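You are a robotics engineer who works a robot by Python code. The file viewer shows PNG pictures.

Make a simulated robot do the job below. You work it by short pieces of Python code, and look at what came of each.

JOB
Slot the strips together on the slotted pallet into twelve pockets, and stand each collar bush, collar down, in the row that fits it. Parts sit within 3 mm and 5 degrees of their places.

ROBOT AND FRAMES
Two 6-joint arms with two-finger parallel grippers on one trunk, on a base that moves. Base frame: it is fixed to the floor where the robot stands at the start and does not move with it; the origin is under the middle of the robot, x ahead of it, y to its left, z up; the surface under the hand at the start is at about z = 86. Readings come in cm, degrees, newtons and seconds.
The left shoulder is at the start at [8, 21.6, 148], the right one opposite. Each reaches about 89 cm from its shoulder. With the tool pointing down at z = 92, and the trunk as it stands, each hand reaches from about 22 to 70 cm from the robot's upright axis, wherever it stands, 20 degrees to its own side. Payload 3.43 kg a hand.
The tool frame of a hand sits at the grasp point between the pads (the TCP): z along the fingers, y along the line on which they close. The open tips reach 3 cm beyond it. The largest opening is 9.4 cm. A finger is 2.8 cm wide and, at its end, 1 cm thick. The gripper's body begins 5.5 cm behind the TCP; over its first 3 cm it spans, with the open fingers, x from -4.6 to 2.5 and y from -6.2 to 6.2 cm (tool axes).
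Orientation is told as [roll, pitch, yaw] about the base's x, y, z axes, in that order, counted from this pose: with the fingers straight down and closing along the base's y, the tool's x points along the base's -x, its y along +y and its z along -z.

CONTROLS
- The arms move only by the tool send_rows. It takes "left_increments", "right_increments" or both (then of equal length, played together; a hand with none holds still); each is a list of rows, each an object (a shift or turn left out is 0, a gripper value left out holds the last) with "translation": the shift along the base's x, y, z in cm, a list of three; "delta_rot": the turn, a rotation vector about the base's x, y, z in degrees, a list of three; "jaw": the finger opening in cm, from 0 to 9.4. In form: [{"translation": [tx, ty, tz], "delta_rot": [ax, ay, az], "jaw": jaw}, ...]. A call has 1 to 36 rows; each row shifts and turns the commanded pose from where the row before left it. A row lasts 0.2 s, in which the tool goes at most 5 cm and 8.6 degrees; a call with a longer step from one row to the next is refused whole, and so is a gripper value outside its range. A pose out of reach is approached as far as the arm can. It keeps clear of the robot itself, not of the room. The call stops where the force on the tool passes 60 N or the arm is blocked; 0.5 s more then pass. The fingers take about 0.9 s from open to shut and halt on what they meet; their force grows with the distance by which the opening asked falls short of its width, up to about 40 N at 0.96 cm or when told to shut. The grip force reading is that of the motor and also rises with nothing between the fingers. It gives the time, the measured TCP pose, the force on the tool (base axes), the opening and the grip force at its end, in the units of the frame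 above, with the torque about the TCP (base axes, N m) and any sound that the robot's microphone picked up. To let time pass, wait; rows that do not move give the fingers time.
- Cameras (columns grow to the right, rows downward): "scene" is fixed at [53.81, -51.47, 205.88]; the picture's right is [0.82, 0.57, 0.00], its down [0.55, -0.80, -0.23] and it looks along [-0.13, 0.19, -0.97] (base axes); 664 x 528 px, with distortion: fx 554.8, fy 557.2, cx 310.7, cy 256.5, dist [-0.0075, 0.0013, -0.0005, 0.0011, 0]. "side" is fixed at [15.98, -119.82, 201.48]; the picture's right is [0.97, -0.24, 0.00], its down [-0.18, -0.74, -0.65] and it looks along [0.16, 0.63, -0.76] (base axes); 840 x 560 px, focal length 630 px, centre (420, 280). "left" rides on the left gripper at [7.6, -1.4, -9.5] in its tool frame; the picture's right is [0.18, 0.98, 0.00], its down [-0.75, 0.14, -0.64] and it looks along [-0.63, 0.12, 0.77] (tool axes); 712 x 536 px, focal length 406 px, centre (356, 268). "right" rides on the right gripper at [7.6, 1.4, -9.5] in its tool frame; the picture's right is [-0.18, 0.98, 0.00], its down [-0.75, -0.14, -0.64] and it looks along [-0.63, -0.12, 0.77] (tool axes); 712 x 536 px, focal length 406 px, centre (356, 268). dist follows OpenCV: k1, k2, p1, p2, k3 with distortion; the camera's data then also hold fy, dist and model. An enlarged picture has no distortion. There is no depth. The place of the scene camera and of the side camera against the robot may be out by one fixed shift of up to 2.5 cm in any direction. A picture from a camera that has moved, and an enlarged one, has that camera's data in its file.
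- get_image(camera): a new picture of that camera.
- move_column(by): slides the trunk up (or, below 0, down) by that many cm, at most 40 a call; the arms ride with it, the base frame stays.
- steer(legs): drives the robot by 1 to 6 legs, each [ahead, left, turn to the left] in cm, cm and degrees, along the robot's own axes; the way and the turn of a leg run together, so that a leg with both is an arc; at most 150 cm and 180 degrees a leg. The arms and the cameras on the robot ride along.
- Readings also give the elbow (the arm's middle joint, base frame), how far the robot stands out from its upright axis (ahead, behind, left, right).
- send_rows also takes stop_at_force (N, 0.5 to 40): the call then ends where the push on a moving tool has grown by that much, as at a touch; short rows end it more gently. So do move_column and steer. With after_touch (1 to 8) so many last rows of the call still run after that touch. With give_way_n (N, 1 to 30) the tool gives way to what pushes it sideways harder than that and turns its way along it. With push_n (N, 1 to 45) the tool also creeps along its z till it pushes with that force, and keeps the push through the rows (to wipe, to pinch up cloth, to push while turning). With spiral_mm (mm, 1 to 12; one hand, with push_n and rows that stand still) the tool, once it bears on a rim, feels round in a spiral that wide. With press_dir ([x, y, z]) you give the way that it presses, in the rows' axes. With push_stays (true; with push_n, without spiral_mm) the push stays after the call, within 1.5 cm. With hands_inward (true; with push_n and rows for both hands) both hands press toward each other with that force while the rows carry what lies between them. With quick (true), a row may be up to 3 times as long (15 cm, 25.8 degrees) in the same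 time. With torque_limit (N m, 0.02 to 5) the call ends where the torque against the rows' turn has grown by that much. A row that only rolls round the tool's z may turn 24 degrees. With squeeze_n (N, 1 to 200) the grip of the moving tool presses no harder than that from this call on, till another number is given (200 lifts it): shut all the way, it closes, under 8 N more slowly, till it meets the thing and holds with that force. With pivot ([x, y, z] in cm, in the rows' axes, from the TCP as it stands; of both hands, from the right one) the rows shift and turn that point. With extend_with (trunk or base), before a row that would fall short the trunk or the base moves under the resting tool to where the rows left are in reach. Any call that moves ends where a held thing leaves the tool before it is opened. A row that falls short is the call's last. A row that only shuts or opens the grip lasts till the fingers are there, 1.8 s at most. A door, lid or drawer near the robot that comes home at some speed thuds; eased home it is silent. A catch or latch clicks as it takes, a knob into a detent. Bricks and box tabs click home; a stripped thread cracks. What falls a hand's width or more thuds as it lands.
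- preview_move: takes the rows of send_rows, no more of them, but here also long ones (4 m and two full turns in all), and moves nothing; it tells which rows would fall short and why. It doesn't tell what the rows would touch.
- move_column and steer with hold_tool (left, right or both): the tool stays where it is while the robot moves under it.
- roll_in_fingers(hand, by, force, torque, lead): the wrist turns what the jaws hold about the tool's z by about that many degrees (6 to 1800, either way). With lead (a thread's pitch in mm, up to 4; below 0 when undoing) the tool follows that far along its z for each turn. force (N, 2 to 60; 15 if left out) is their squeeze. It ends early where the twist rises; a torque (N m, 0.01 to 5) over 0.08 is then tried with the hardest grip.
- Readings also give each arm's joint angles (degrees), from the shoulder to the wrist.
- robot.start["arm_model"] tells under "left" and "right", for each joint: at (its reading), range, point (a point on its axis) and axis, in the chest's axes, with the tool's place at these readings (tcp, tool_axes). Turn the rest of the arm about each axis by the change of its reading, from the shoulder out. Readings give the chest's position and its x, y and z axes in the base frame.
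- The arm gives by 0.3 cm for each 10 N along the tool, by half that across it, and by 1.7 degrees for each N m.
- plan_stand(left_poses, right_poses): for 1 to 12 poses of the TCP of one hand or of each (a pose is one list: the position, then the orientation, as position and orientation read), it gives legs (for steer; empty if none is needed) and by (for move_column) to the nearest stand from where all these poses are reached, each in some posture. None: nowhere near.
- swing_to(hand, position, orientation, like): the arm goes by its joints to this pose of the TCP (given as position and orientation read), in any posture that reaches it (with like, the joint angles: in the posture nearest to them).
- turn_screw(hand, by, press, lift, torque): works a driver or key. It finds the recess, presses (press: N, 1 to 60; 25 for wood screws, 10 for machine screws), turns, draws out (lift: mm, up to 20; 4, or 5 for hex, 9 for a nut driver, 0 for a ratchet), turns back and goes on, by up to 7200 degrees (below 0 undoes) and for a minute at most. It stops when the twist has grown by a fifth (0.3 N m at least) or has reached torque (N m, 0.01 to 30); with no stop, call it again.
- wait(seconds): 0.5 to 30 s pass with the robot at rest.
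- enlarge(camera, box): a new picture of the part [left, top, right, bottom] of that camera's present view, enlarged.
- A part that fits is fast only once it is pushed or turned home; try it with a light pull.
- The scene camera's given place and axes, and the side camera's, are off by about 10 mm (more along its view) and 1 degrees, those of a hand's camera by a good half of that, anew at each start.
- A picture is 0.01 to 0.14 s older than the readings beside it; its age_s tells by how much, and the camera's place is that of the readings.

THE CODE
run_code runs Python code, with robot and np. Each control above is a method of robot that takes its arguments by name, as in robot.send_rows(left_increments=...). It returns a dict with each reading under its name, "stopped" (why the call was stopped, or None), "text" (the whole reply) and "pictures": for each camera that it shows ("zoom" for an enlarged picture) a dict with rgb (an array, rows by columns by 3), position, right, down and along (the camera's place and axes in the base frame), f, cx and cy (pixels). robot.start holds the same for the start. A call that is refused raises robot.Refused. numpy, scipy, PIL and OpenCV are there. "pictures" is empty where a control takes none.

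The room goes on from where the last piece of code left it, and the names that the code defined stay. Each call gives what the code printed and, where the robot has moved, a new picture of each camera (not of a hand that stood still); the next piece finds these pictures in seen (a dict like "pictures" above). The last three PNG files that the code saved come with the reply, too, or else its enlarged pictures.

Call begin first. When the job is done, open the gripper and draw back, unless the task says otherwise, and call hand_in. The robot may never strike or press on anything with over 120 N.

Request:
begin()

```text
The code runs in /workdir/runs/start0.
time: 0.0
left_position: [68.13, 36.86, 108.1]
left_orientation: [0.0, 0.0, 0.1]
left_ft_force: [0.3, 0.4, -0.1]
left_torque: [0.01, -0.02, -0.01]
left_width: 9.39
left_grasp_force: 0.0
left_joint angles: [14.3, 49.8, 0.0, 49.3, 0.0, -99.0, -14.3]
left_elbow: [37.25, 29.17, 127.47]
right_position: [38.81, -39.96, 100.0]
right_orientation: [0.0, -0.1, 0.0]
right_ft_force: [0.3, 0.4, 0.1]
right_torque: [0.0, 0.01, -0.02]
right_width: 9.4
right_grasp_force: 0.0
right_joint angles: [31.0, 2.3, 0.0, 109.9, 0.0, -112.2, -31.0]
right_elbow: [12.29, -24.33, 111.84]
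trunk travel left (down, up): [-81.1, 2.9]
robot x, y, heading: [-0.3, -0.04, 0.1]
stands out: [72.7, 33.2, 43.1, 46.3]
chest position: [0.06, -0.01, 147.89]
chest axes: [[1.0, 0.0, -0.0003], [0.0, 1.0, 0.0], [0.0003, 0.0, 1.0]]
at 0 s; pictures: scene, right, left, side
```

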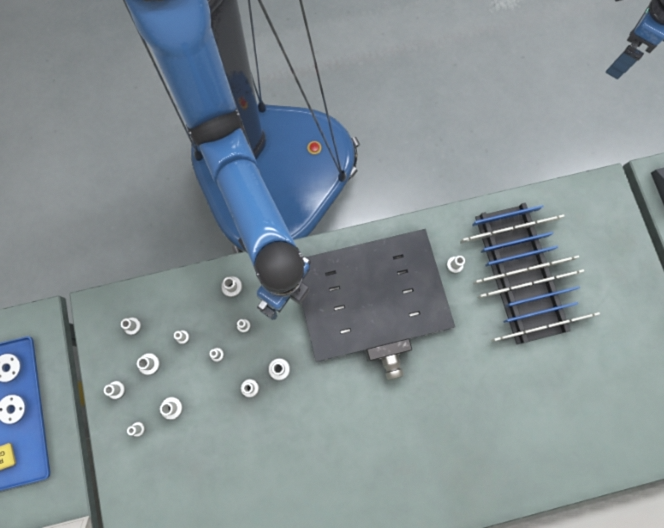

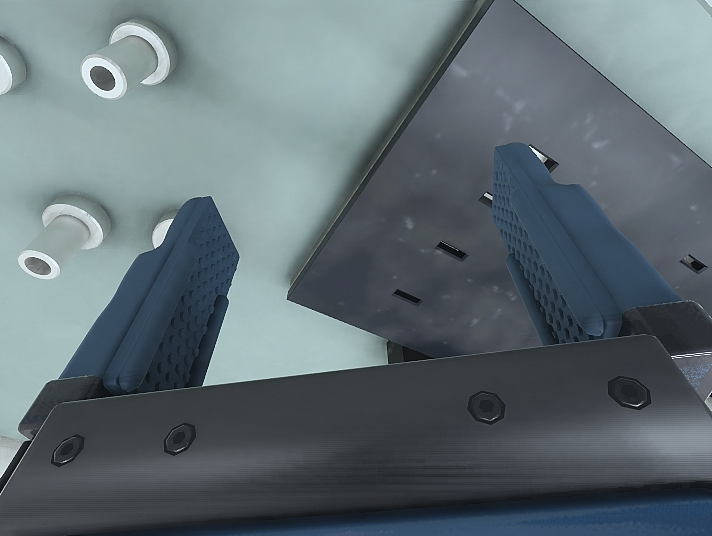

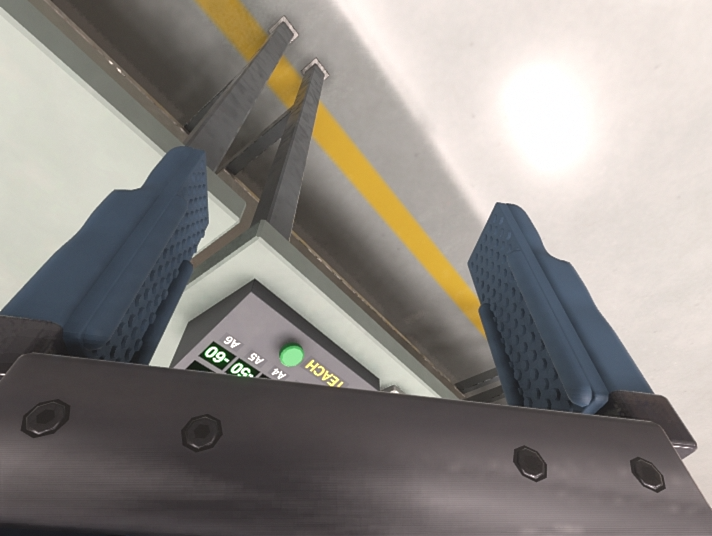

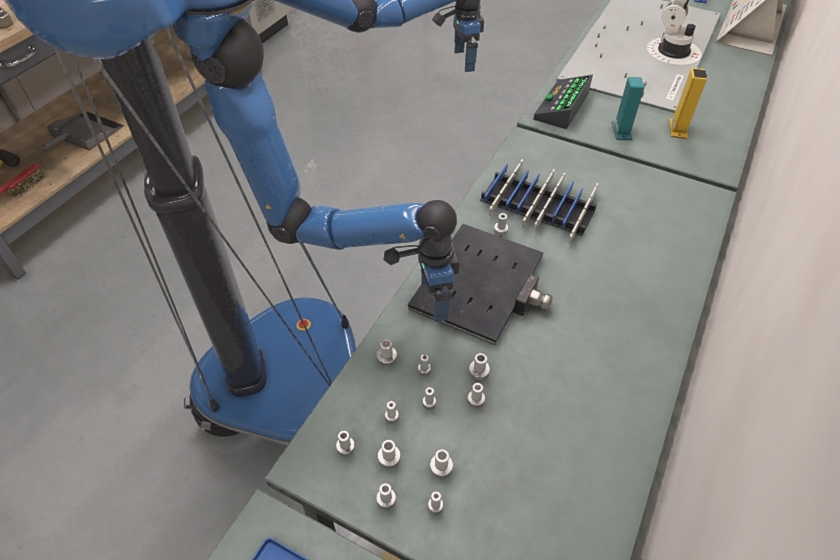

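```python
import numpy as np, cv2
from PIL import Image
print(robot.start.keys())
def save(p,name): Image.fromarray(p['rgb'] if isinstance(p,dict) else p).save(name)
a=robot.enlarge(camera='scene',box=[440,180,620,360]); save(a['pictures']['zoom'],'a.png')
print({k:v for k,v in a['pictures']['zoom'].items() if k!='rgb'}, a['pictures']['zoom']['rgb'].shape)
b=robot.enlarge(camera='scene',box=[290,215,470,395]); save(b['pictures']['zoom'],'b.png')
c=robot.enlarge(camera='side',box=[460,140,620,260]); save(c['pictures']['zoom'],'c.png')
print(robot.start['arm_model'])
print(robot.start['text'])
```

```text
dict_keys(['stopped', 'text', 'time', 'left_position', 'left_orientation', 'left_ft_force', 'left_torque', 'left_width', 'left_grasp_force', 'left_joint angles', 'left_elbow', 'right_position', 'right_orientation', 'right_ft_force', 'right_torque', 'right_width', 'right_grasp_force', 'right_joint angles', 'right_elbow', 'trunk travel left (down, up)', 'robot x, y, heading', 'stands out', 'chest position', 'chest axes', 'pictures', 'arm_model'])
{'position': array([ 53.81, -51.47, 205.88]), 'right': array([0.8226, 0.5687, 0.    ]), 'down': array([ 0.5529, -0.7997, -0.2339]), 'along': array([-0.133 ,  0.1924, -0.9723]), 'f': 1618.7, 'cx': -308.2, 'cy': 222.2, 'age_s': 0.035} (524, 664, 3)
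{'left': {'at': [14.32, 49.75, 0.0, 49.27, 0.0, -99.03, -14.33], 'range': [[-107.0, 107.0], [-66.0, 124.0], [0.0, 0.0], [2.0, 147.0], [-164.0, 164.0], [-115.0, 115.0], [-172.0, 172.0]], 'point': [[7.96, 21.56, 10.21], [7.96, 21.56, 0.02], [16.0, 23.62, -7.0], [37.09, 29.0, -20.56], [47.38, 31.62, -22.62], [68.04, 36.9, -19.23], [68.04, 36.9, -26.23]], 'axis': [[-0.0003, 0.0, 1.0], [0.2474, -0.9689, 0.0001], [0.0, 0.0, 0.0], [0.2474, -0.9689, 0.0001], [-0.9569, -0.2443, -0.157], [0.2474, -0.9689, 0.0], [-0.0001, -0.0001, 1.0]], 'slides': [False, False, False, False, False, False, False], 'tcp': [68.04, 36.9, -39.73], 'tool_axes': [[-1.0, 0.0001, -0.0001], [0.0001, 1.0, 0.0001], [0.0001, 0.0001, -1.0]]}, 'right': {'at': [30.98, 2.32, 0.0, 109.89, 0.0, -112.21, -30.96], 'range': [[-107.0, 107.0], [-66.0, 124.0], [0.0, 0.0], [2.0, 147.0], [-164.0, 164.0], [-115.0, 115.0], [-172.0, 172.0]], 'point': [[7.96, -21.56, 10.21], [7.96, -21.56, 0.02], [8.34, -21.79, -10.84], [12.4, -24.22, -36.04], [21.66, -29.79, -35.62], [38.8, -40.08, -27.45], [38.8, -40.08, -34.45]], 'axis': [[0.0003, 0.0, -1.0], [-0.5148, -0.8573, -0.0001], [0.0, 0.0, 0.0], [-0.5148, -0.8573, -0.0001], [0.7936, -0.4766, 0.3783], [-0.5148, -0.8573, -0.0002], [0.0004, 0.0, -1.0]], 'slides': [False, False, False, False, False, False, False], 'tcp': [38.81, -40.08, -47.95], 'tool_axes': [[-1.0, 0.0003, -0.0004], [0.0003, 1.0, 0.0], [0.0004, 0.0, -1.0]]}}
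time: 0.0
left_position: [68.13, 36.86, 108.1]
left_orientation: [0.0, 0.0, 0.1]
left_ft_force: [0.3, 0.4, -0.1]
left_torque: [0.01, -0.02, -0.01]
left_width: 9.39
left_grasp_force: 0.0
left_joint angles: [14.3, 49.8, 0.0, 49.3, 0.0, -99.0, -14.3]
left_elbow: [37.25, 29.17, 127.47]
right_position: [38.81, -39.96, 100.0]
right_orientation: [0.0, -0.1, 0.0]
right_ft_force: [0.3, 0.4, 0.1]
right_torque: [0.0, 0.01, -0.02]
right_width: 9.4
right_grasp_force: 0.0
right_joint angles: [31.0, 2.3, 0.0, 109.9, 0.0, -112.2, -31.0]
right_elbow: [12.29, -24.33, 111.84]
trunk travel left (down, up): [-81.1, 2.9]
robot x, y, heading: [-0.3, -0.04, 0.1]
stands out: [72.7, 33.2, 43.1, 46.3]
chest position: [0.06, -0.01, 147.89]
chest axes: [[1.0, 0.0, -0.0003], [0.0, 1.0, 0.0], [0.0003, 0.0, 1.0]]
at 0 s; pictures: a.png, b.png, c.png
```

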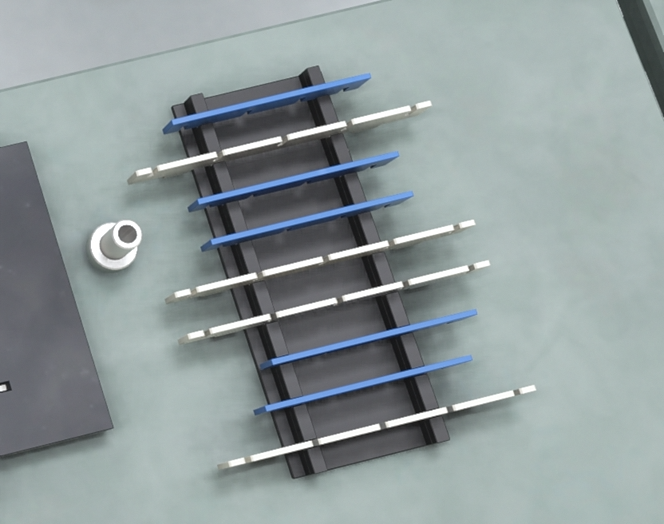

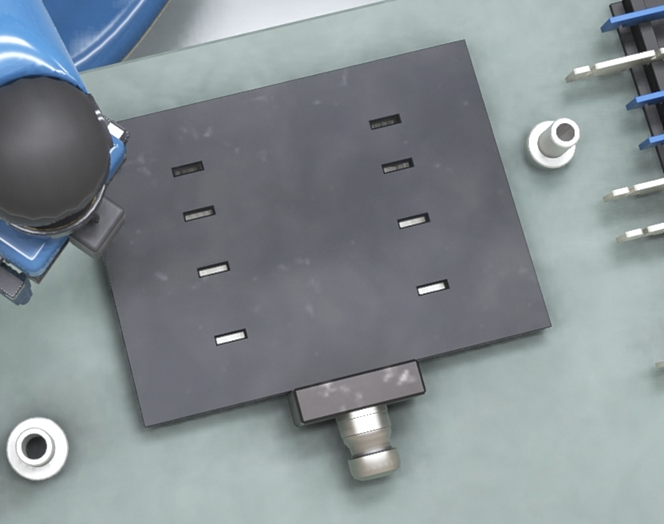

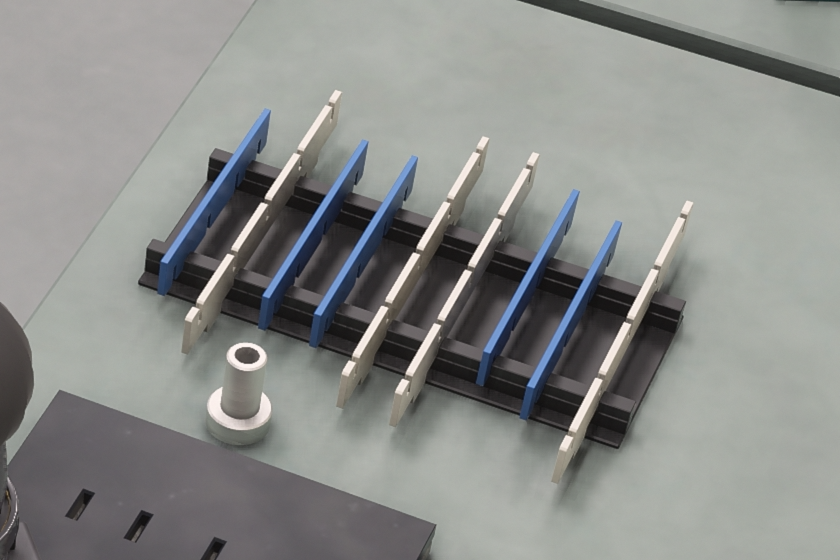

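```python
def ray(p,u,v):
    if 'dist' in p and p.get('dist') is not None:
        K=np.array([[p['f'],0,p['cx']],[0,p.get('fy',p['f']),p['cy']],[0,0,1]])
        x,y=cv2.undistortPoints(np.array([[[u,v]]],float),K,np.array(p['dist'],float))[0,0]
    else:
        x=(u-p['cx'])/p['f']; y=(v-p['cy'])/p.get('fy',p['f'])
    d=np.array(p['along'])+x*np.array(p['right'])+y*np.array(p['down'])
    return np.array(p['position'],float),d/np.linalg.norm(d)
def onz(p,u,v,z):
    o,d=ray(p,u,v); return o+d*(z-o[2])/d[2]
def proj(p,X):
    X=np.atleast_2d(X)-np.array(p['position'])
    z=X@np.array(p['along']); 
    return np.stack([p['cx']+p['f']*(X@np.array(p['right']))/z, p['cy']+p.get('fy',p['f'])*(X@np.array(p['down']))/z],1)
np.set_printoptions(precision=2,suppress=True,linewidth=160)
S=robot.start['pictures']
for k in S: print(k,{kk:v for kk,v in S[k].items() if kk!='rgb'})
for n,uv in dict(edgeL=(70,292),edgeR=(622,165)).items(): print(n,onz(S['scene'],*uv,86))
B=b['pictures']['zoom']
for uv in [(465,41),(550,326),(145,427),(187,169),(199,213),(213,269),(230,337),(385,121),(397,165),(413,220),(432,287)]: print(uv,onz(B,*uv,87.5))
A=a['pictures']['zoom']
for uv in [(167,124),(370,76),(131,177),(431,103),(219,466),(535,388)]: print(uv,onz(A,*uv,90))
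z1=robot.enlarge(camera='side',box=[480,150,560,220]); save(z1['pictures']['zoom'],'a.png')
z2=robot.enlarge(camera='side',box=[320,325,510,525]); save(z2['pictures']['zoom'],'b.png')
z3=robot.enlarge(camera='scene',box=[90,260,310,450]); save(z3['pictures']['zoom'],'c.png')
```

```text
scene {'position': array([ 53.81, -51.47, 205.88]), 'right': array([0.82, 0.57, 0.  ]), 'down': array([ 0.55, -0.8 , -0.23]), 'along': array([-0.13,  0.19, -0.97]), 'f': 554.8, 'cx': 310.7, 'cy': 256.5, 'fy': 557.2, 'dist': array([-0.01,  0.  , -0.  ,  0.  ,  0.  ]), 'model': 'radial', 'age_s': 0.035}
right {'position': array([ 31.32, -38.62, 109.42]), 'right': array([0.18, 0.98, 0.  ]), 'down': array([ 0.75, -0.14,  0.64]), 'along': array([ 0.63, -0.12, -0.77]), 'f': 405.7, 'cx': 356.0, 'cy': 268.0, 'age_s': 0.033}
left {'position': array([ 60.72,  35.4 , 117.77]), 'right': array([-0.19,  0.98,  0.  ]), 'down': array([0.75, 0.14, 0.64]), 'along': array([ 0.63,  0.12, -0.77]), 'f': 405.7, 'cx': 356.0, 'cy': 268.0, 'age_s': 0.025}
side {'position': array([  15.98, -119.82,  201.48]), 'right': array([ 0.97, -0.24,  0.  ]), 'down': array([-0.18, -0.74, -0.65]), 'along': array([ 0.16,  0.63, -0.76]), 'f': 629.9, 'cx': 420.0, 'cy': 280.0, 'age_s': 0.041}
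edgeL [ -1.51 -64.37  86.  ]
edgeR [84.35 31.06 86.  ]
(465, 41) [55.06 -8.42 87.5 ]
(550, 326) [ 71.61 -23.29  87.5 ]
(145, 427) [ 51.41 -46.06  87.5 ]
(187, 169) [ 43.25 -28.68  87.5 ]
(199, 213) [ 45.86 -30.93  87.5 ]
(213, 269) [ 49.05 -33.8   87.5 ]
(230, 337) [ 52.85 -37.23  87.5 ]
(385, 121) [ 53.43 -17.16  87.5 ]
(397, 165) [ 55.98 -19.5   87.5 ]
(413, 220) [ 59.19 -22.34  87.5 ]
(432, 287) [ 63.01 -25.77  87.5 ]
(167, 124) [62.87 -2.14 90.  ]
(370, 76) [73.51  9.8  90.  ]
(131, 177) [62.78 -7.19 90.  ]
(431, 103) [78.31 10.53 90.  ]
(219, 466) [ 78.9  -21.89  90.  ]
(535, 388) [94.77 -4.16 90.  ]
at 0 s; pictures: a.png, b.png, c.png
```

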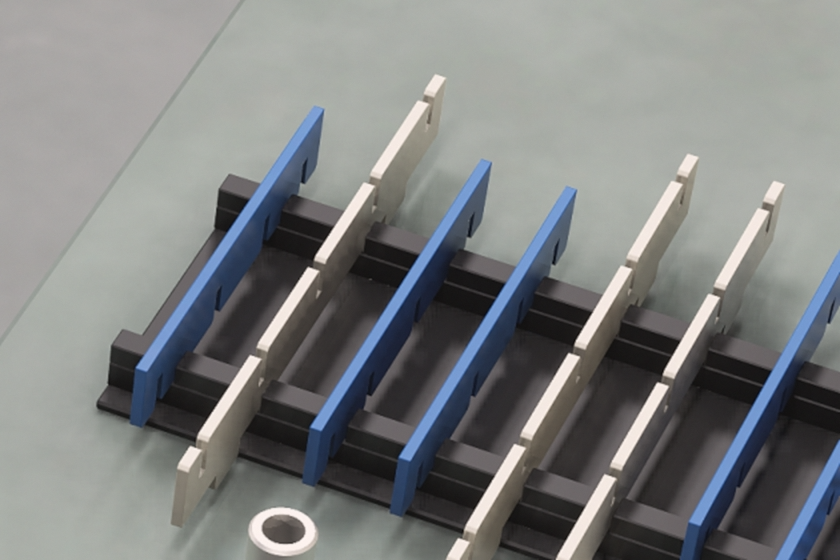

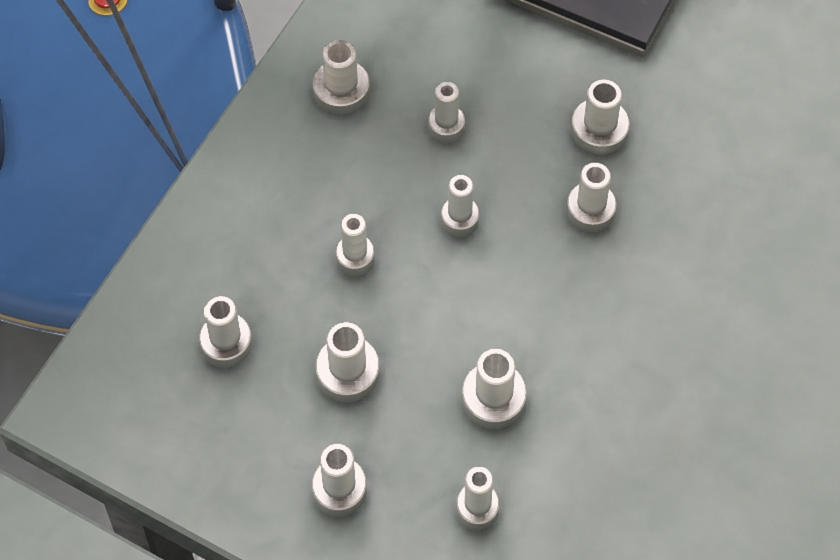

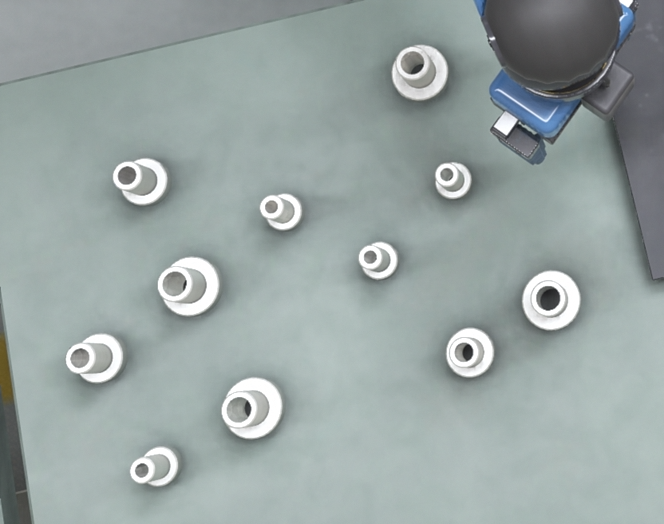

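```python
import time
th=np.radians(48.3); U=np.array([np.cos(th),np.sin(th),0]); V=np.array([np.sin(th),-np.cos(th),0])
def uv(X): return np.array([X@U,X@V,X[2]])
C=z3['pictures']['zoom']
bpx=[(419,72),(453,180),(281,211),(144,181),(378,260),(189,286),(551,300),(470,352),(97,358),(252,408),(157,466)]
for p in bpx: print(p,uv(onz(C,*p,87)))
print('b12',uv(onz(A,113,247,87)))
for p in [(465,41),(550,326),(145,427),(187,169),(199,213),(213,269),(230,337),(385,121),(397,165),(413,220),(432,287)]: print(p,uv(onz(B,*p,87.5)))
for p in [(167,124),(370,76),(131,177),(431,103),(219,466),(535,388)]: print(p,uv(onz(A,*p,90)))
for p in [(70,292),(622,165)]: print(uv(onz(S['scene'],*p,86)))
print('base pts',[uv(onz(S['scene'],*p,18)) for p in [(340,178),(262,108),(198,155),(355,160)]])
z=robot.enlarge(camera='side',box=[140,250,420,470]); save(z['pictures']['zoom'],'a.png')
z=robot.enlarge(camera='scene',box=[160,60,400,280]); save(z['pictures']['zoom'],'b.png')
```

```text
(419, 72) [-14.27  48.99  87.  ]
(453, 180) [-13.44  57.95  87.  ]
(281, 211) [-26.84  57.16  87.  ]
(144, 181) [-36.75  52.37  87.  ]
(378, 260) [-20.3   62.59  87.  ]
(189, 286) [-34.71  61.11  87.  ]
(551, 300) [-8.08 68.65 87.  ]
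(470, 352) [-14.89  70.96  87.  ]
(97, 358) [-42.37  64.75  87.  ]
(252, 408) [-31.64  71.1   87.  ]
(157, 466) [-39.25  73.54  87.  ]
b12 [34.47 55.97 87.  ]
(465, 41) [30.34 46.71 87.5 ]
(550, 326) [30.25 68.96 87.5 ]
(145, 427) [-0.19 69.03 87.5 ]
(187, 169) [ 7.36 51.37 87.5 ]
(199, 213) [ 7.42 54.81 87.5 ]
(213, 269) [ 7.39 59.11 87.5 ]
(230, 337) [ 7.36 64.23 87.5 ]
(385, 121) [22.73 51.31 87.5 ]
(397, 165) [22.68 54.77 87.5 ]
(413, 220) [22.69 59.06 87.5 ]
(432, 287) [22.68 64.18 87.5 ]
(167, 124) [40.23 48.37 90.  ]
(370, 76) [56.22 48.37 90.  ]
(131, 177) [36.39 51.66 90.  ]
(431, 103) [59.96 51.47 90.  ]
(219, 466) [36.15 73.48 90.  ]
(535, 388) [59.94 73.53 90.  ]
[-49.06  41.69  86.  ]
[79.3  42.32 86.  ]
base pts [array([25.12,  4.83, 18.  ]), array([  3.74, -28.8 ,  18.  ]), array([-22.98, -16.02,  18.  ]), array([32.13, -0.6 , 18.  ])]
at 0 s; pictures: a.png, b.png
```

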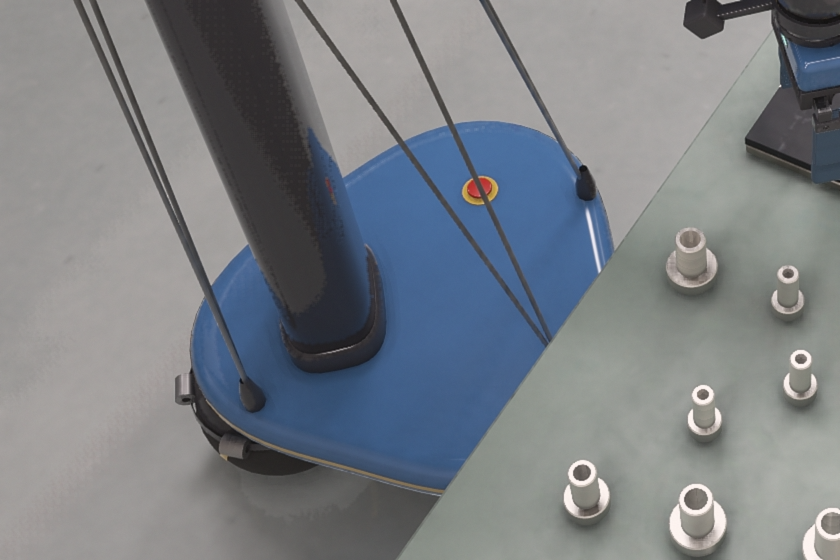

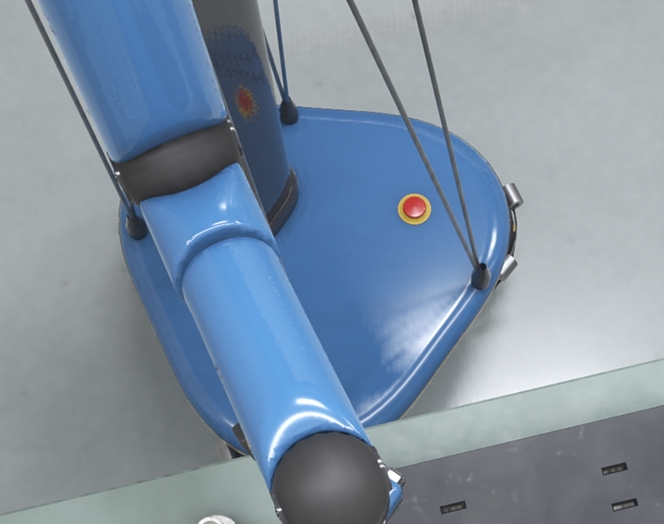

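```python
r=robot.steer(legs=[[0,0,-41.8],[9,11,0]])
print(r['text'])
```

```text
time: 4.1
left_position: [89.57, -15.98, 108.06]
left_orientation: [-0.1, 0.1, -42.0]
left_ft_force: [0.5, 0.5, -0.1]
left_torque: [0.0, -0.01, 0.01]
left_width: 9.39
left_grasp_force: 0.1
left_joint angles: [14.3, 49.7, 0.0, 49.3, 0.0, -99.1, -14.4]
left_elbow: [61.19, -0.97, 127.49]
right_position: [16.43, -53.64, 99.92]
right_orientation: [-0.1, 0.0, -42.1]
right_ft_force: [-0.7, -0.4, 0.0]
right_torque: [0.0, 0.01, 0.0]
right_width: 9.4
right_grasp_force: 0.0
right_joint angles: [31.0, 2.3, 0.0, 109.9, 0.0, -112.2, -31.0]
right_elbow: [7.3, -23.93, 111.83]
trunk travel left (down, up): [-81.1, 2.9]
robot x, y, heading: [14.2, 2.31, -42.0]
stands out: [72.8, 38.7, 43.2, 46.2]
chest position: [14.49, 2.13, 147.89]
chest axes: [[0.7429, -0.6695, -0.0013], [0.6695, 0.7429, -0.0009], [0.0015, -0.0002, 1.0]]
at 4 s; pictures: scene, right, left, side
```

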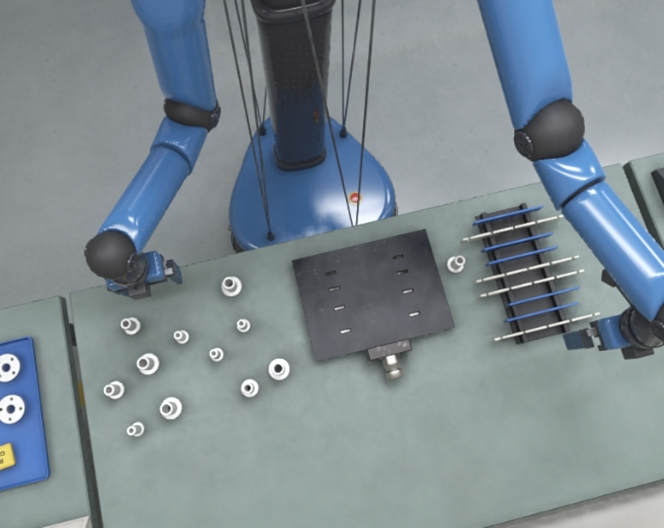

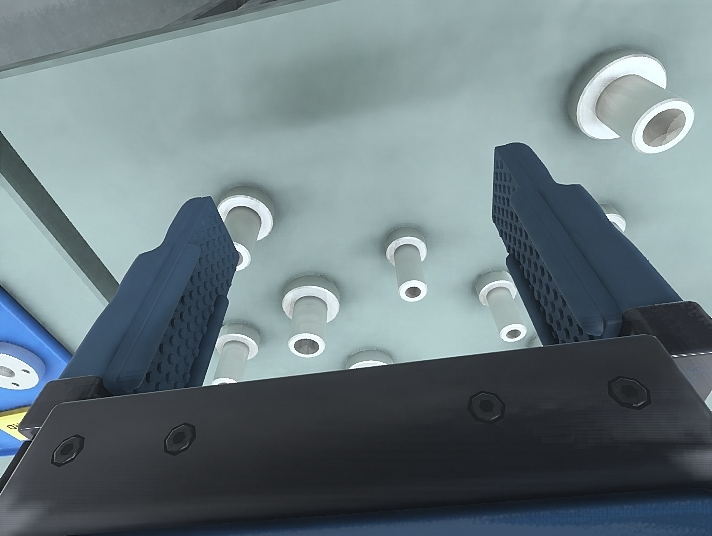

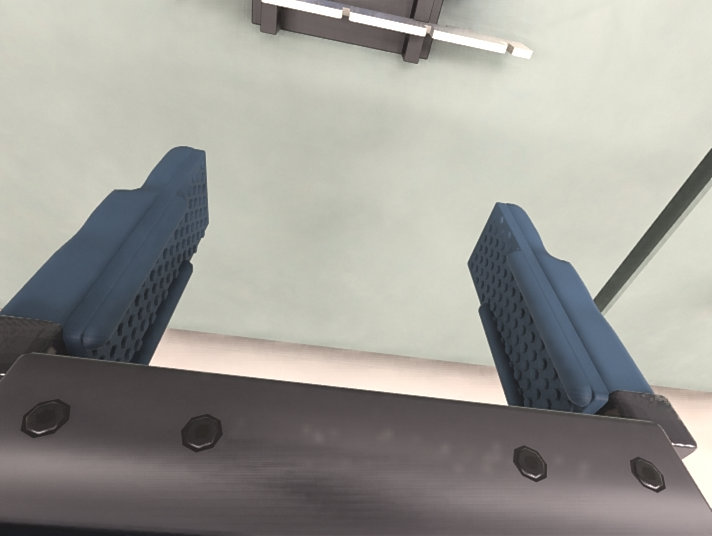

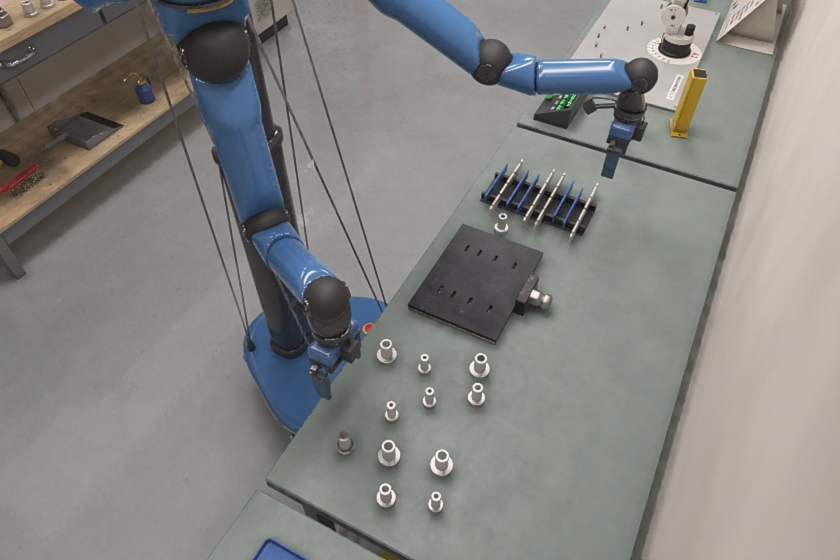

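```python
from scipy.spatial.transform import Rotation as Rot
import pickle
TH=-41.7
RT=Rot.from_euler('z',TH,degrees=True).as_matrix()   # table->base
R0=np.diag([-1.,1,-1])
def toT(X): return np.asarray(X,float)@RT
def toB(X): return np.asarray(X,float)@RT.T
st={'r':r}
def poseT(r,h):
    p=toT(r[h+'_position']); R=RT.T@Rot.from_euler('xyz',r[h+'_orientation'],degrees=True).as_matrix()@R0
    return p,R
def mkR(yaw=0,pitch=0,roll=0):
    # yaw about table z; pitch, roll in the yawed frame
    return Rot.from_euler('xyz',[roll,pitch,yaw],degrees=True).as_matrix()@R0
def eul(R): return Rot.from_matrix(R@R0).as_euler('xyz',degrees=True)
def show(r,h):
    p,R=poseT(r,h)
    print(h,'p',p,'rpy',eul(R),'F',toT(r[h+'_ft_force']),'T',toT(r[h+'_torque']),'w',r[h+'_width'],'g',r[h+'_grasp_force'],'stop',r['stopped'])
def mkrows(p0,R0_,p1,R1,step=3.0,astep=7.0,jaw=None,nmin=1,rv=None):
    dp=toB(np.array(p1)-p0)
    if rv is None: rv=Rot.from_matrix(R1@R0_.T).as_rotvec(degrees=True)
    rv=toB(rv)
    n=int(max(nmin,np.ceil(np.linalg.norm(dp)/step),np.ceil(np.linalg.norm(rv)/astep)))
    rows=[]
    for i in range(n):
        d={'translation':[float(x) for x in dp/n],'delta_rot':[float(x) for x in rv/n]}
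        if jaw is not None: d['jaw']=float(jaw)
        rows.append(d)
    return rows
def send(h,rows,**kw):
    r=robot.send_rows(**{h+'_increments':rows},**kw); st['r']=r
    return r
def go(h,p,R=None,jaw=None,step=3.0,astep=7.0,settle=1,quiet=False,**kw):
    p0,Rc=poseT(st['r'],h)
    if R is None: R=Rc
    rows=mkrows(p0,Rc,p,R,step,astep,jaw)+[{} for _ in range(settle)]
    rows=[x if x else {'translation':[0,0,0]} for x in rows]
    while rows:
        r=send(h,rows[:36],**kw); rows=rows[36:]
        if r['stopped']: break
    if not quiet or r['stopped']: show(r,h)
    return r
def picT(p):
    q=dict(p)
    for k in ['position','right','down','along']: q[k]=toT(p[k])
    return q
views=[]
def snap(h,name=None,r=None):
    g=robot.get_image(camera=h)
    p=picT(g['pictures'][h])
    if h in('left','right'): p['tcp']=poseT(st['r'],h)
    p['cam']=h
    views.append(p)
    if name: save(p,name)
    return p
def zoom(h,box,name=None):
    g=robot.enlarge(camera=h,box=[int(round(x)) for x in box])
    p=picT(g['pictures']['zoom'])
    if h in('left','right'): p['tcp']=poseT(st['r'],h)
    p['cam']=h
    if name: save(p,name)
    return p
show(r,'left'); show(r,'right')
r=go('left',[58,48,104],mkR(0))
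print(r['text']); print(r['pictures'].keys())
g=robot.get_image(camera='left'); print(g.keys())
```

```text
left p [ 77.51  47.65 108.06] rpy [-0.1  0.1 -0.3] F [ 0.04  0.71 -0.1 ] T [ 0.01 -0.01  0.01] w 9.39 g 0.1 stop None
right p [ 47.95 -29.12  99.92] rpy [-0.1  0.  -0.4] F [-0.26 -0.76  0.  ] T [-0.01  0.01  0.  ] w 9.4 g 0.0 stop None
left p [ 57.95  47.88 103.92] rpy [-0.1 -0.3  0.1] F [ 0.25  0.62 -0.1 ] T [ 0.02 -0.04  0.  ] w 9.39 g 0.0 stop None
time: 6.3
left_position: [75.12, -2.8, 103.92]
left_orientation: [-0.1, -0.3, -41.6]
left_ft_force: [0.6, 0.3, -0.1]
left_torque: [-0.01, -0.04, 0.0]
left_width: 9.39
left_grasp_force: 0.0
left_joint angles: [21.0, 15.2, 0.0, 100.4, 0.1, -115.3, -20.7]
left_elbow: [46.85, 8.01, 113.9]
right_position: [16.27, -53.7, 99.99]
right_orientation: [-0.1, 0.0, -42.2]
right_ft_force: [-0.1, 0.3, -0.1]
right_torque: [0.03, 0.03, 0.02]
right_width: 9.4
right_grasp_force: 0.0
right_joint angles: [31.0, 2.3, 0.0, 109.9, 0.0, -112.2, -31.0]
right_elbow: [7.3, -23.93, 111.83]
left joints allow a turn about the tool's z of: [0.0, 0.0]
trunk travel left (down, up): [-81.1, 2.9]
robot x, y, heading: [14.18, 2.3, -42.0]
stands out: [53.6, 38.7, 43.3, 46.3]
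chest position: [14.29, 2.11, 148.03]
chest axes: [[0.7427, -0.6696, -0.0005], [0.6696, 0.7427, 0.0], [0.0003, -0.0003, 1.0]]
dict_keys([])
dict_keys(['stopped', 'text', 'taken', 'pictures'])
at 6 s; pictures: scene, left, side
```

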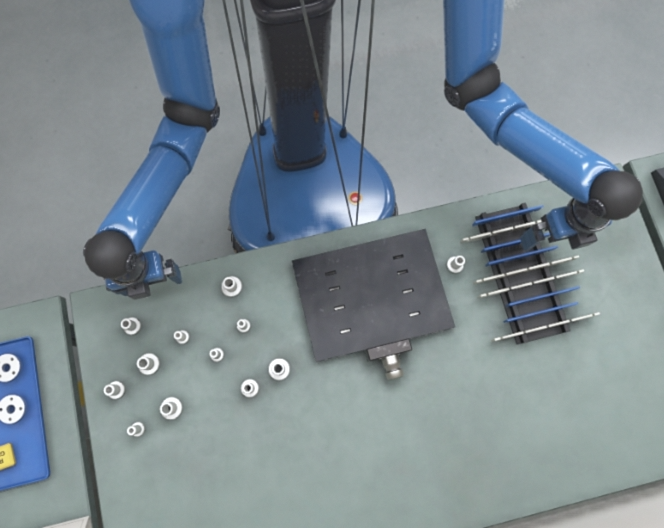

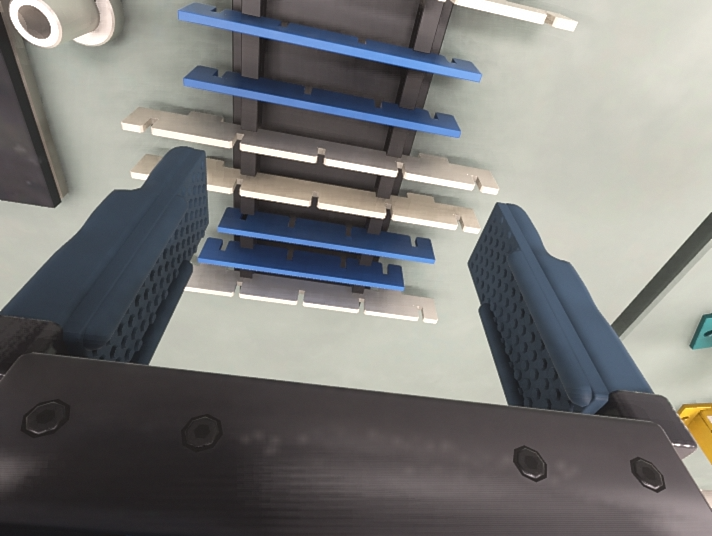

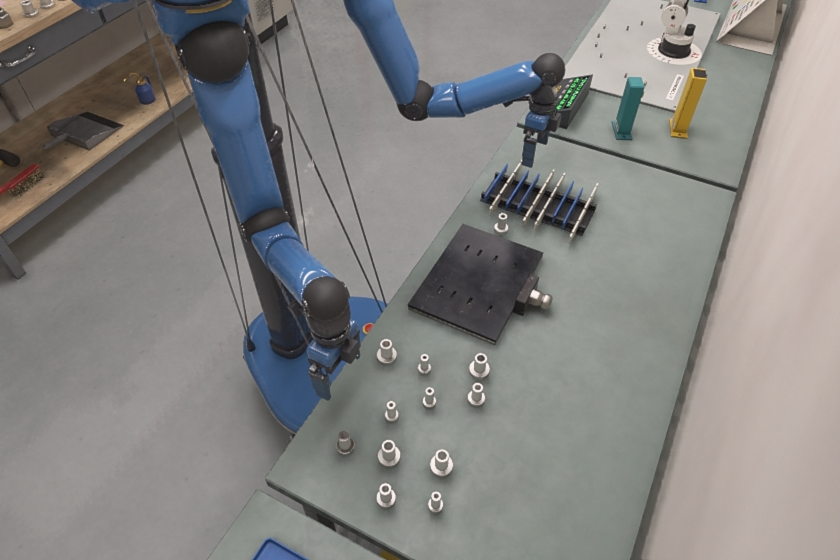

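```python
p=snap('left')
z1=zoom('left',[160,0,500,160],'a.png')
z2=zoom('left',[300,110,520,260],'b.png')
z3=zoom('left',[180,190,450,340],'c.png')
```

```text
at 6 s; pictures: a.png, b.png, c.png
```

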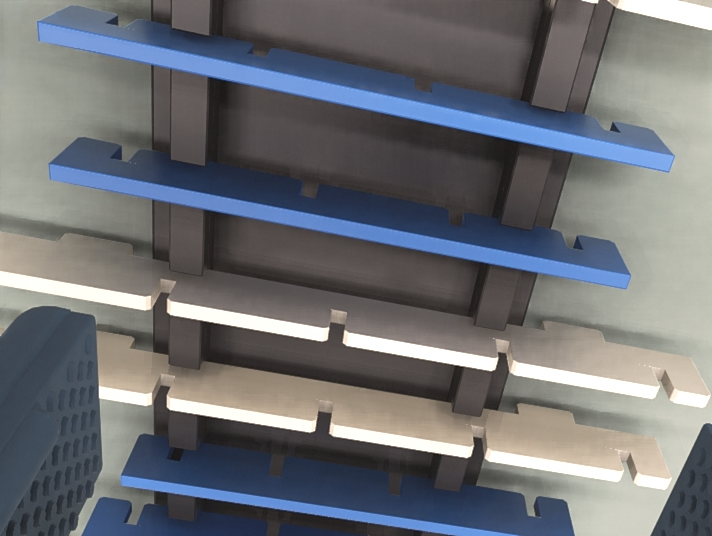

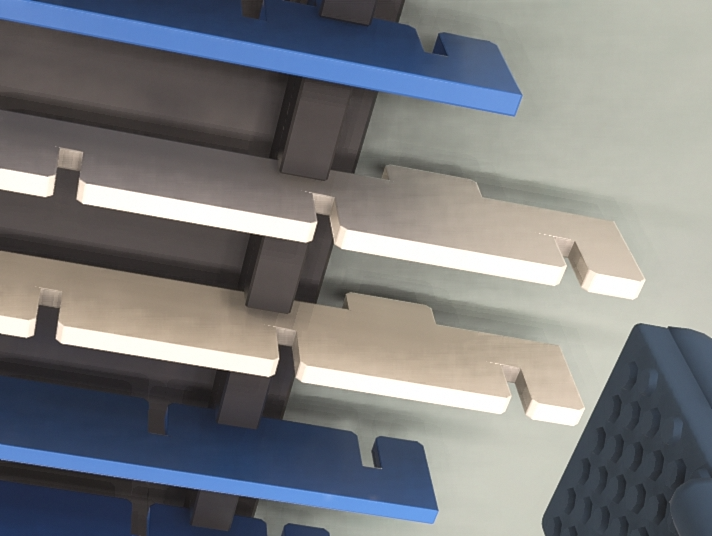

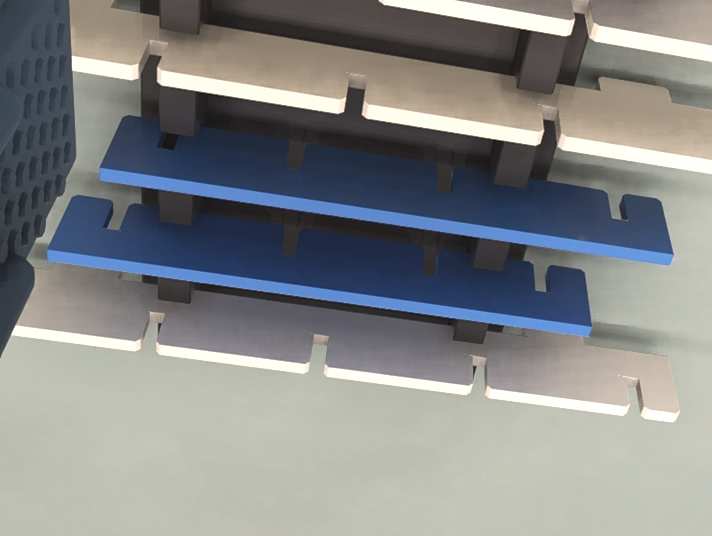

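```python
r=go('left',[50,48,100],mkR(0)); p=snap('left','a.png')
r=go('left',[52,15,100],mkR(0)); p=snap('left','b.png')
zz=zoom('left',[0,0,356,268],'c.png')
```

```text
left p [ 50.08  48.07 100.25] rpy [0.2 0.  0. ] F [-0.56  0.03  0.7 ] T [ 0.    0.   -0.01] w 9.39 g 0.1 stop None
left p [ 51.72  14.98 100.08] rpy [ 0.3  0.  -0. ] F [0.  0.  0.3] T [ 0.02 -0.01 -0.02] w 9.39 g 0.0 stop None
at 11 s; pictures: scene, left, side, a.png, b.png, c.png
```

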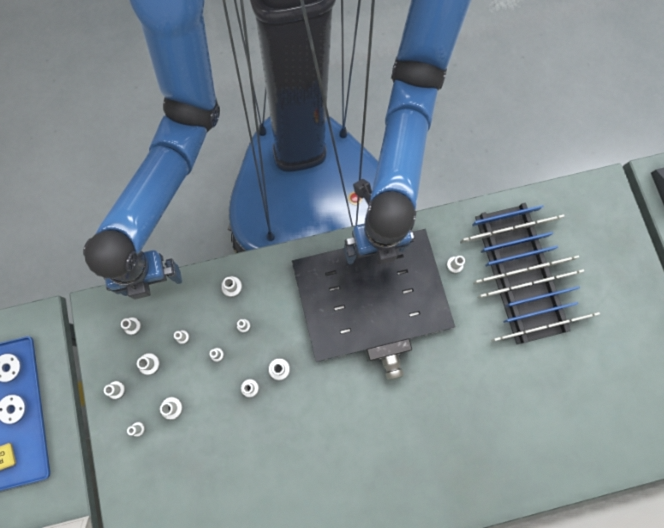

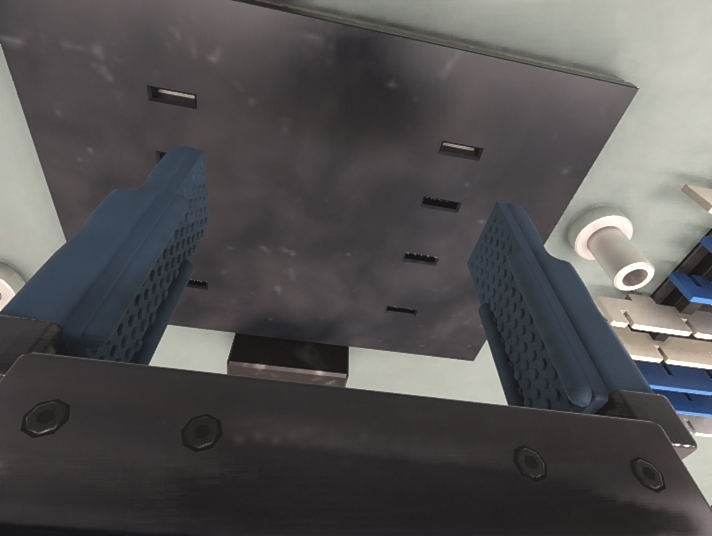

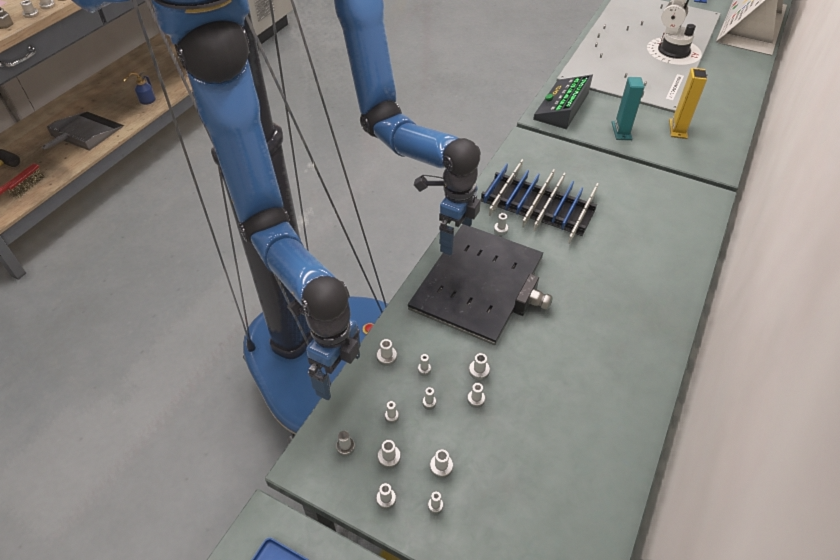

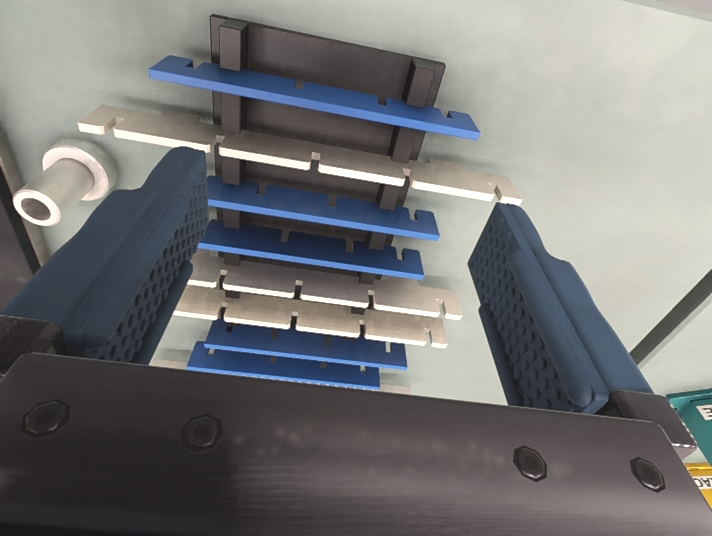

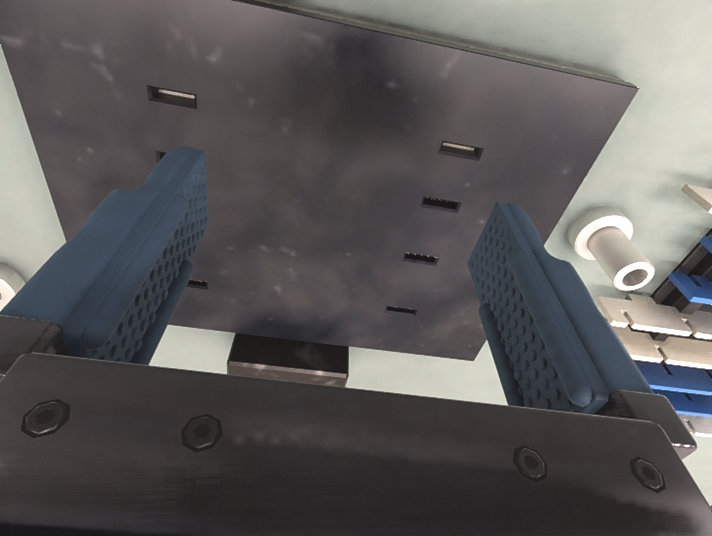

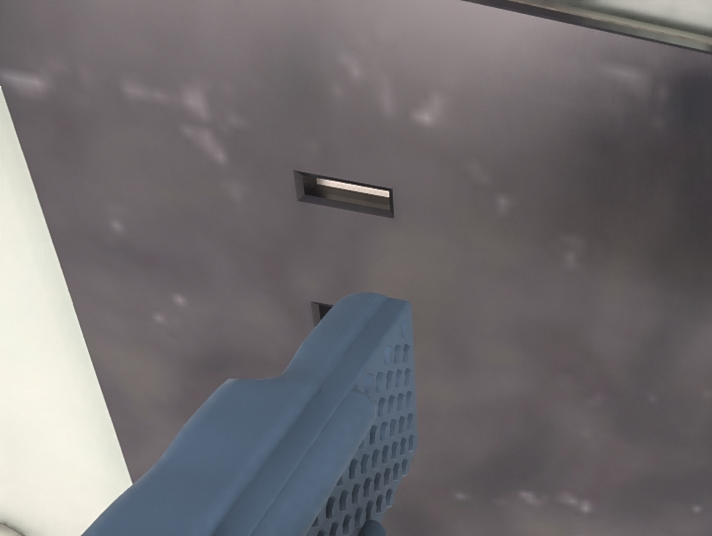

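```python
for i in range(3):
    r=robot.wait(seconds=0.5); st['r']=r; show(r,'left'); print(r['left_joint angles'], r['chest position'])
for i in range(2):
    r=send('left',[{'translation':[0,0,0]}]*2); show(r,'left')
p=snap('left')
Rc=np.stack([p['right'],p['down'],p['along']],1)
pt,Rt=p['tcp']
print((p['position']-pt)@Rt, Rt.T@Rc)
for q in views:
    pt,Rt=q['tcp']; print((q['position']-pt)@Rt, Rot.from_matrix(Rt.T@np.stack([q['right'],q['down'],q['along']],1)).as_rotvec(degrees=True))
```

```text
left p [ 51.75  14.98 100.05] rpy [ 0.3  0.  -0. ] F [-0.18  0.65 -0.5 ] T [-0.   -0.01  0.  ] w 9.39 g 0.1 stop None
[-26.7, 6.7, 0.0, 104.7, -0.1, -111.5, 27.0] [14.22, 2.13, 147.95]
left p [ 51.73  14.98 100.04] rpy [0.3 0.1 0. ] F [ 0.47 -0.52  0.3 ] T [-0.01 -0.01 -0.04] w 9.39 g 0.0 stop None
[-26.7, 6.7, 0.0, 104.7, -0.1, -111.5, 27.0] [14.23, 2.13, 147.95]
left p [ 51.73  14.99 100.05] rpy [ 0.3  0.  -0. ] F [-0.35  0.09  0.7 ] T [ 0.01 -0.01  0.01] w 9.39 g 0.1 stop None
[-26.7, 6.7, 0.0, 104.7, -0.1, -111.5, 27.0] [14.23, 2.14, 147.95]
left p [ 51.73  14.99 100.05] rpy [ 0.3  0.  -0. ] F [-1.28 -0.07  0.1 ] T [ 0.01 -0.02 -0.02] w 9.39 g 0.0 stop None
left p [ 51.74  14.99 100.05] rpy [ 0.3  0.  -0. ] F [-0.13  0.15  0.4 ] T [-0.04  0.   -0.02] w 9.39 g 0.1 stop None
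[ 7.4  -1.41 -9.5 ] [[ 0.18 -0.75 -0.63]
 [ 0.98  0.14  0.12]
 [ 0.   -0.64  0.77]]
[ 7.51 -1.31 -9.44] [-33.28 -27.65  76.04]
[ 7.53 -1.26 -9.51] [-33.12 -27.46  76.02]
[ 7.39 -1.42 -9.5 ] [-33.04 -27.6   75.93]
[ 7.4  -1.41 -9.5 ] [-33.   -27.63  75.94]
at 13 s; pictures: scene, side
```

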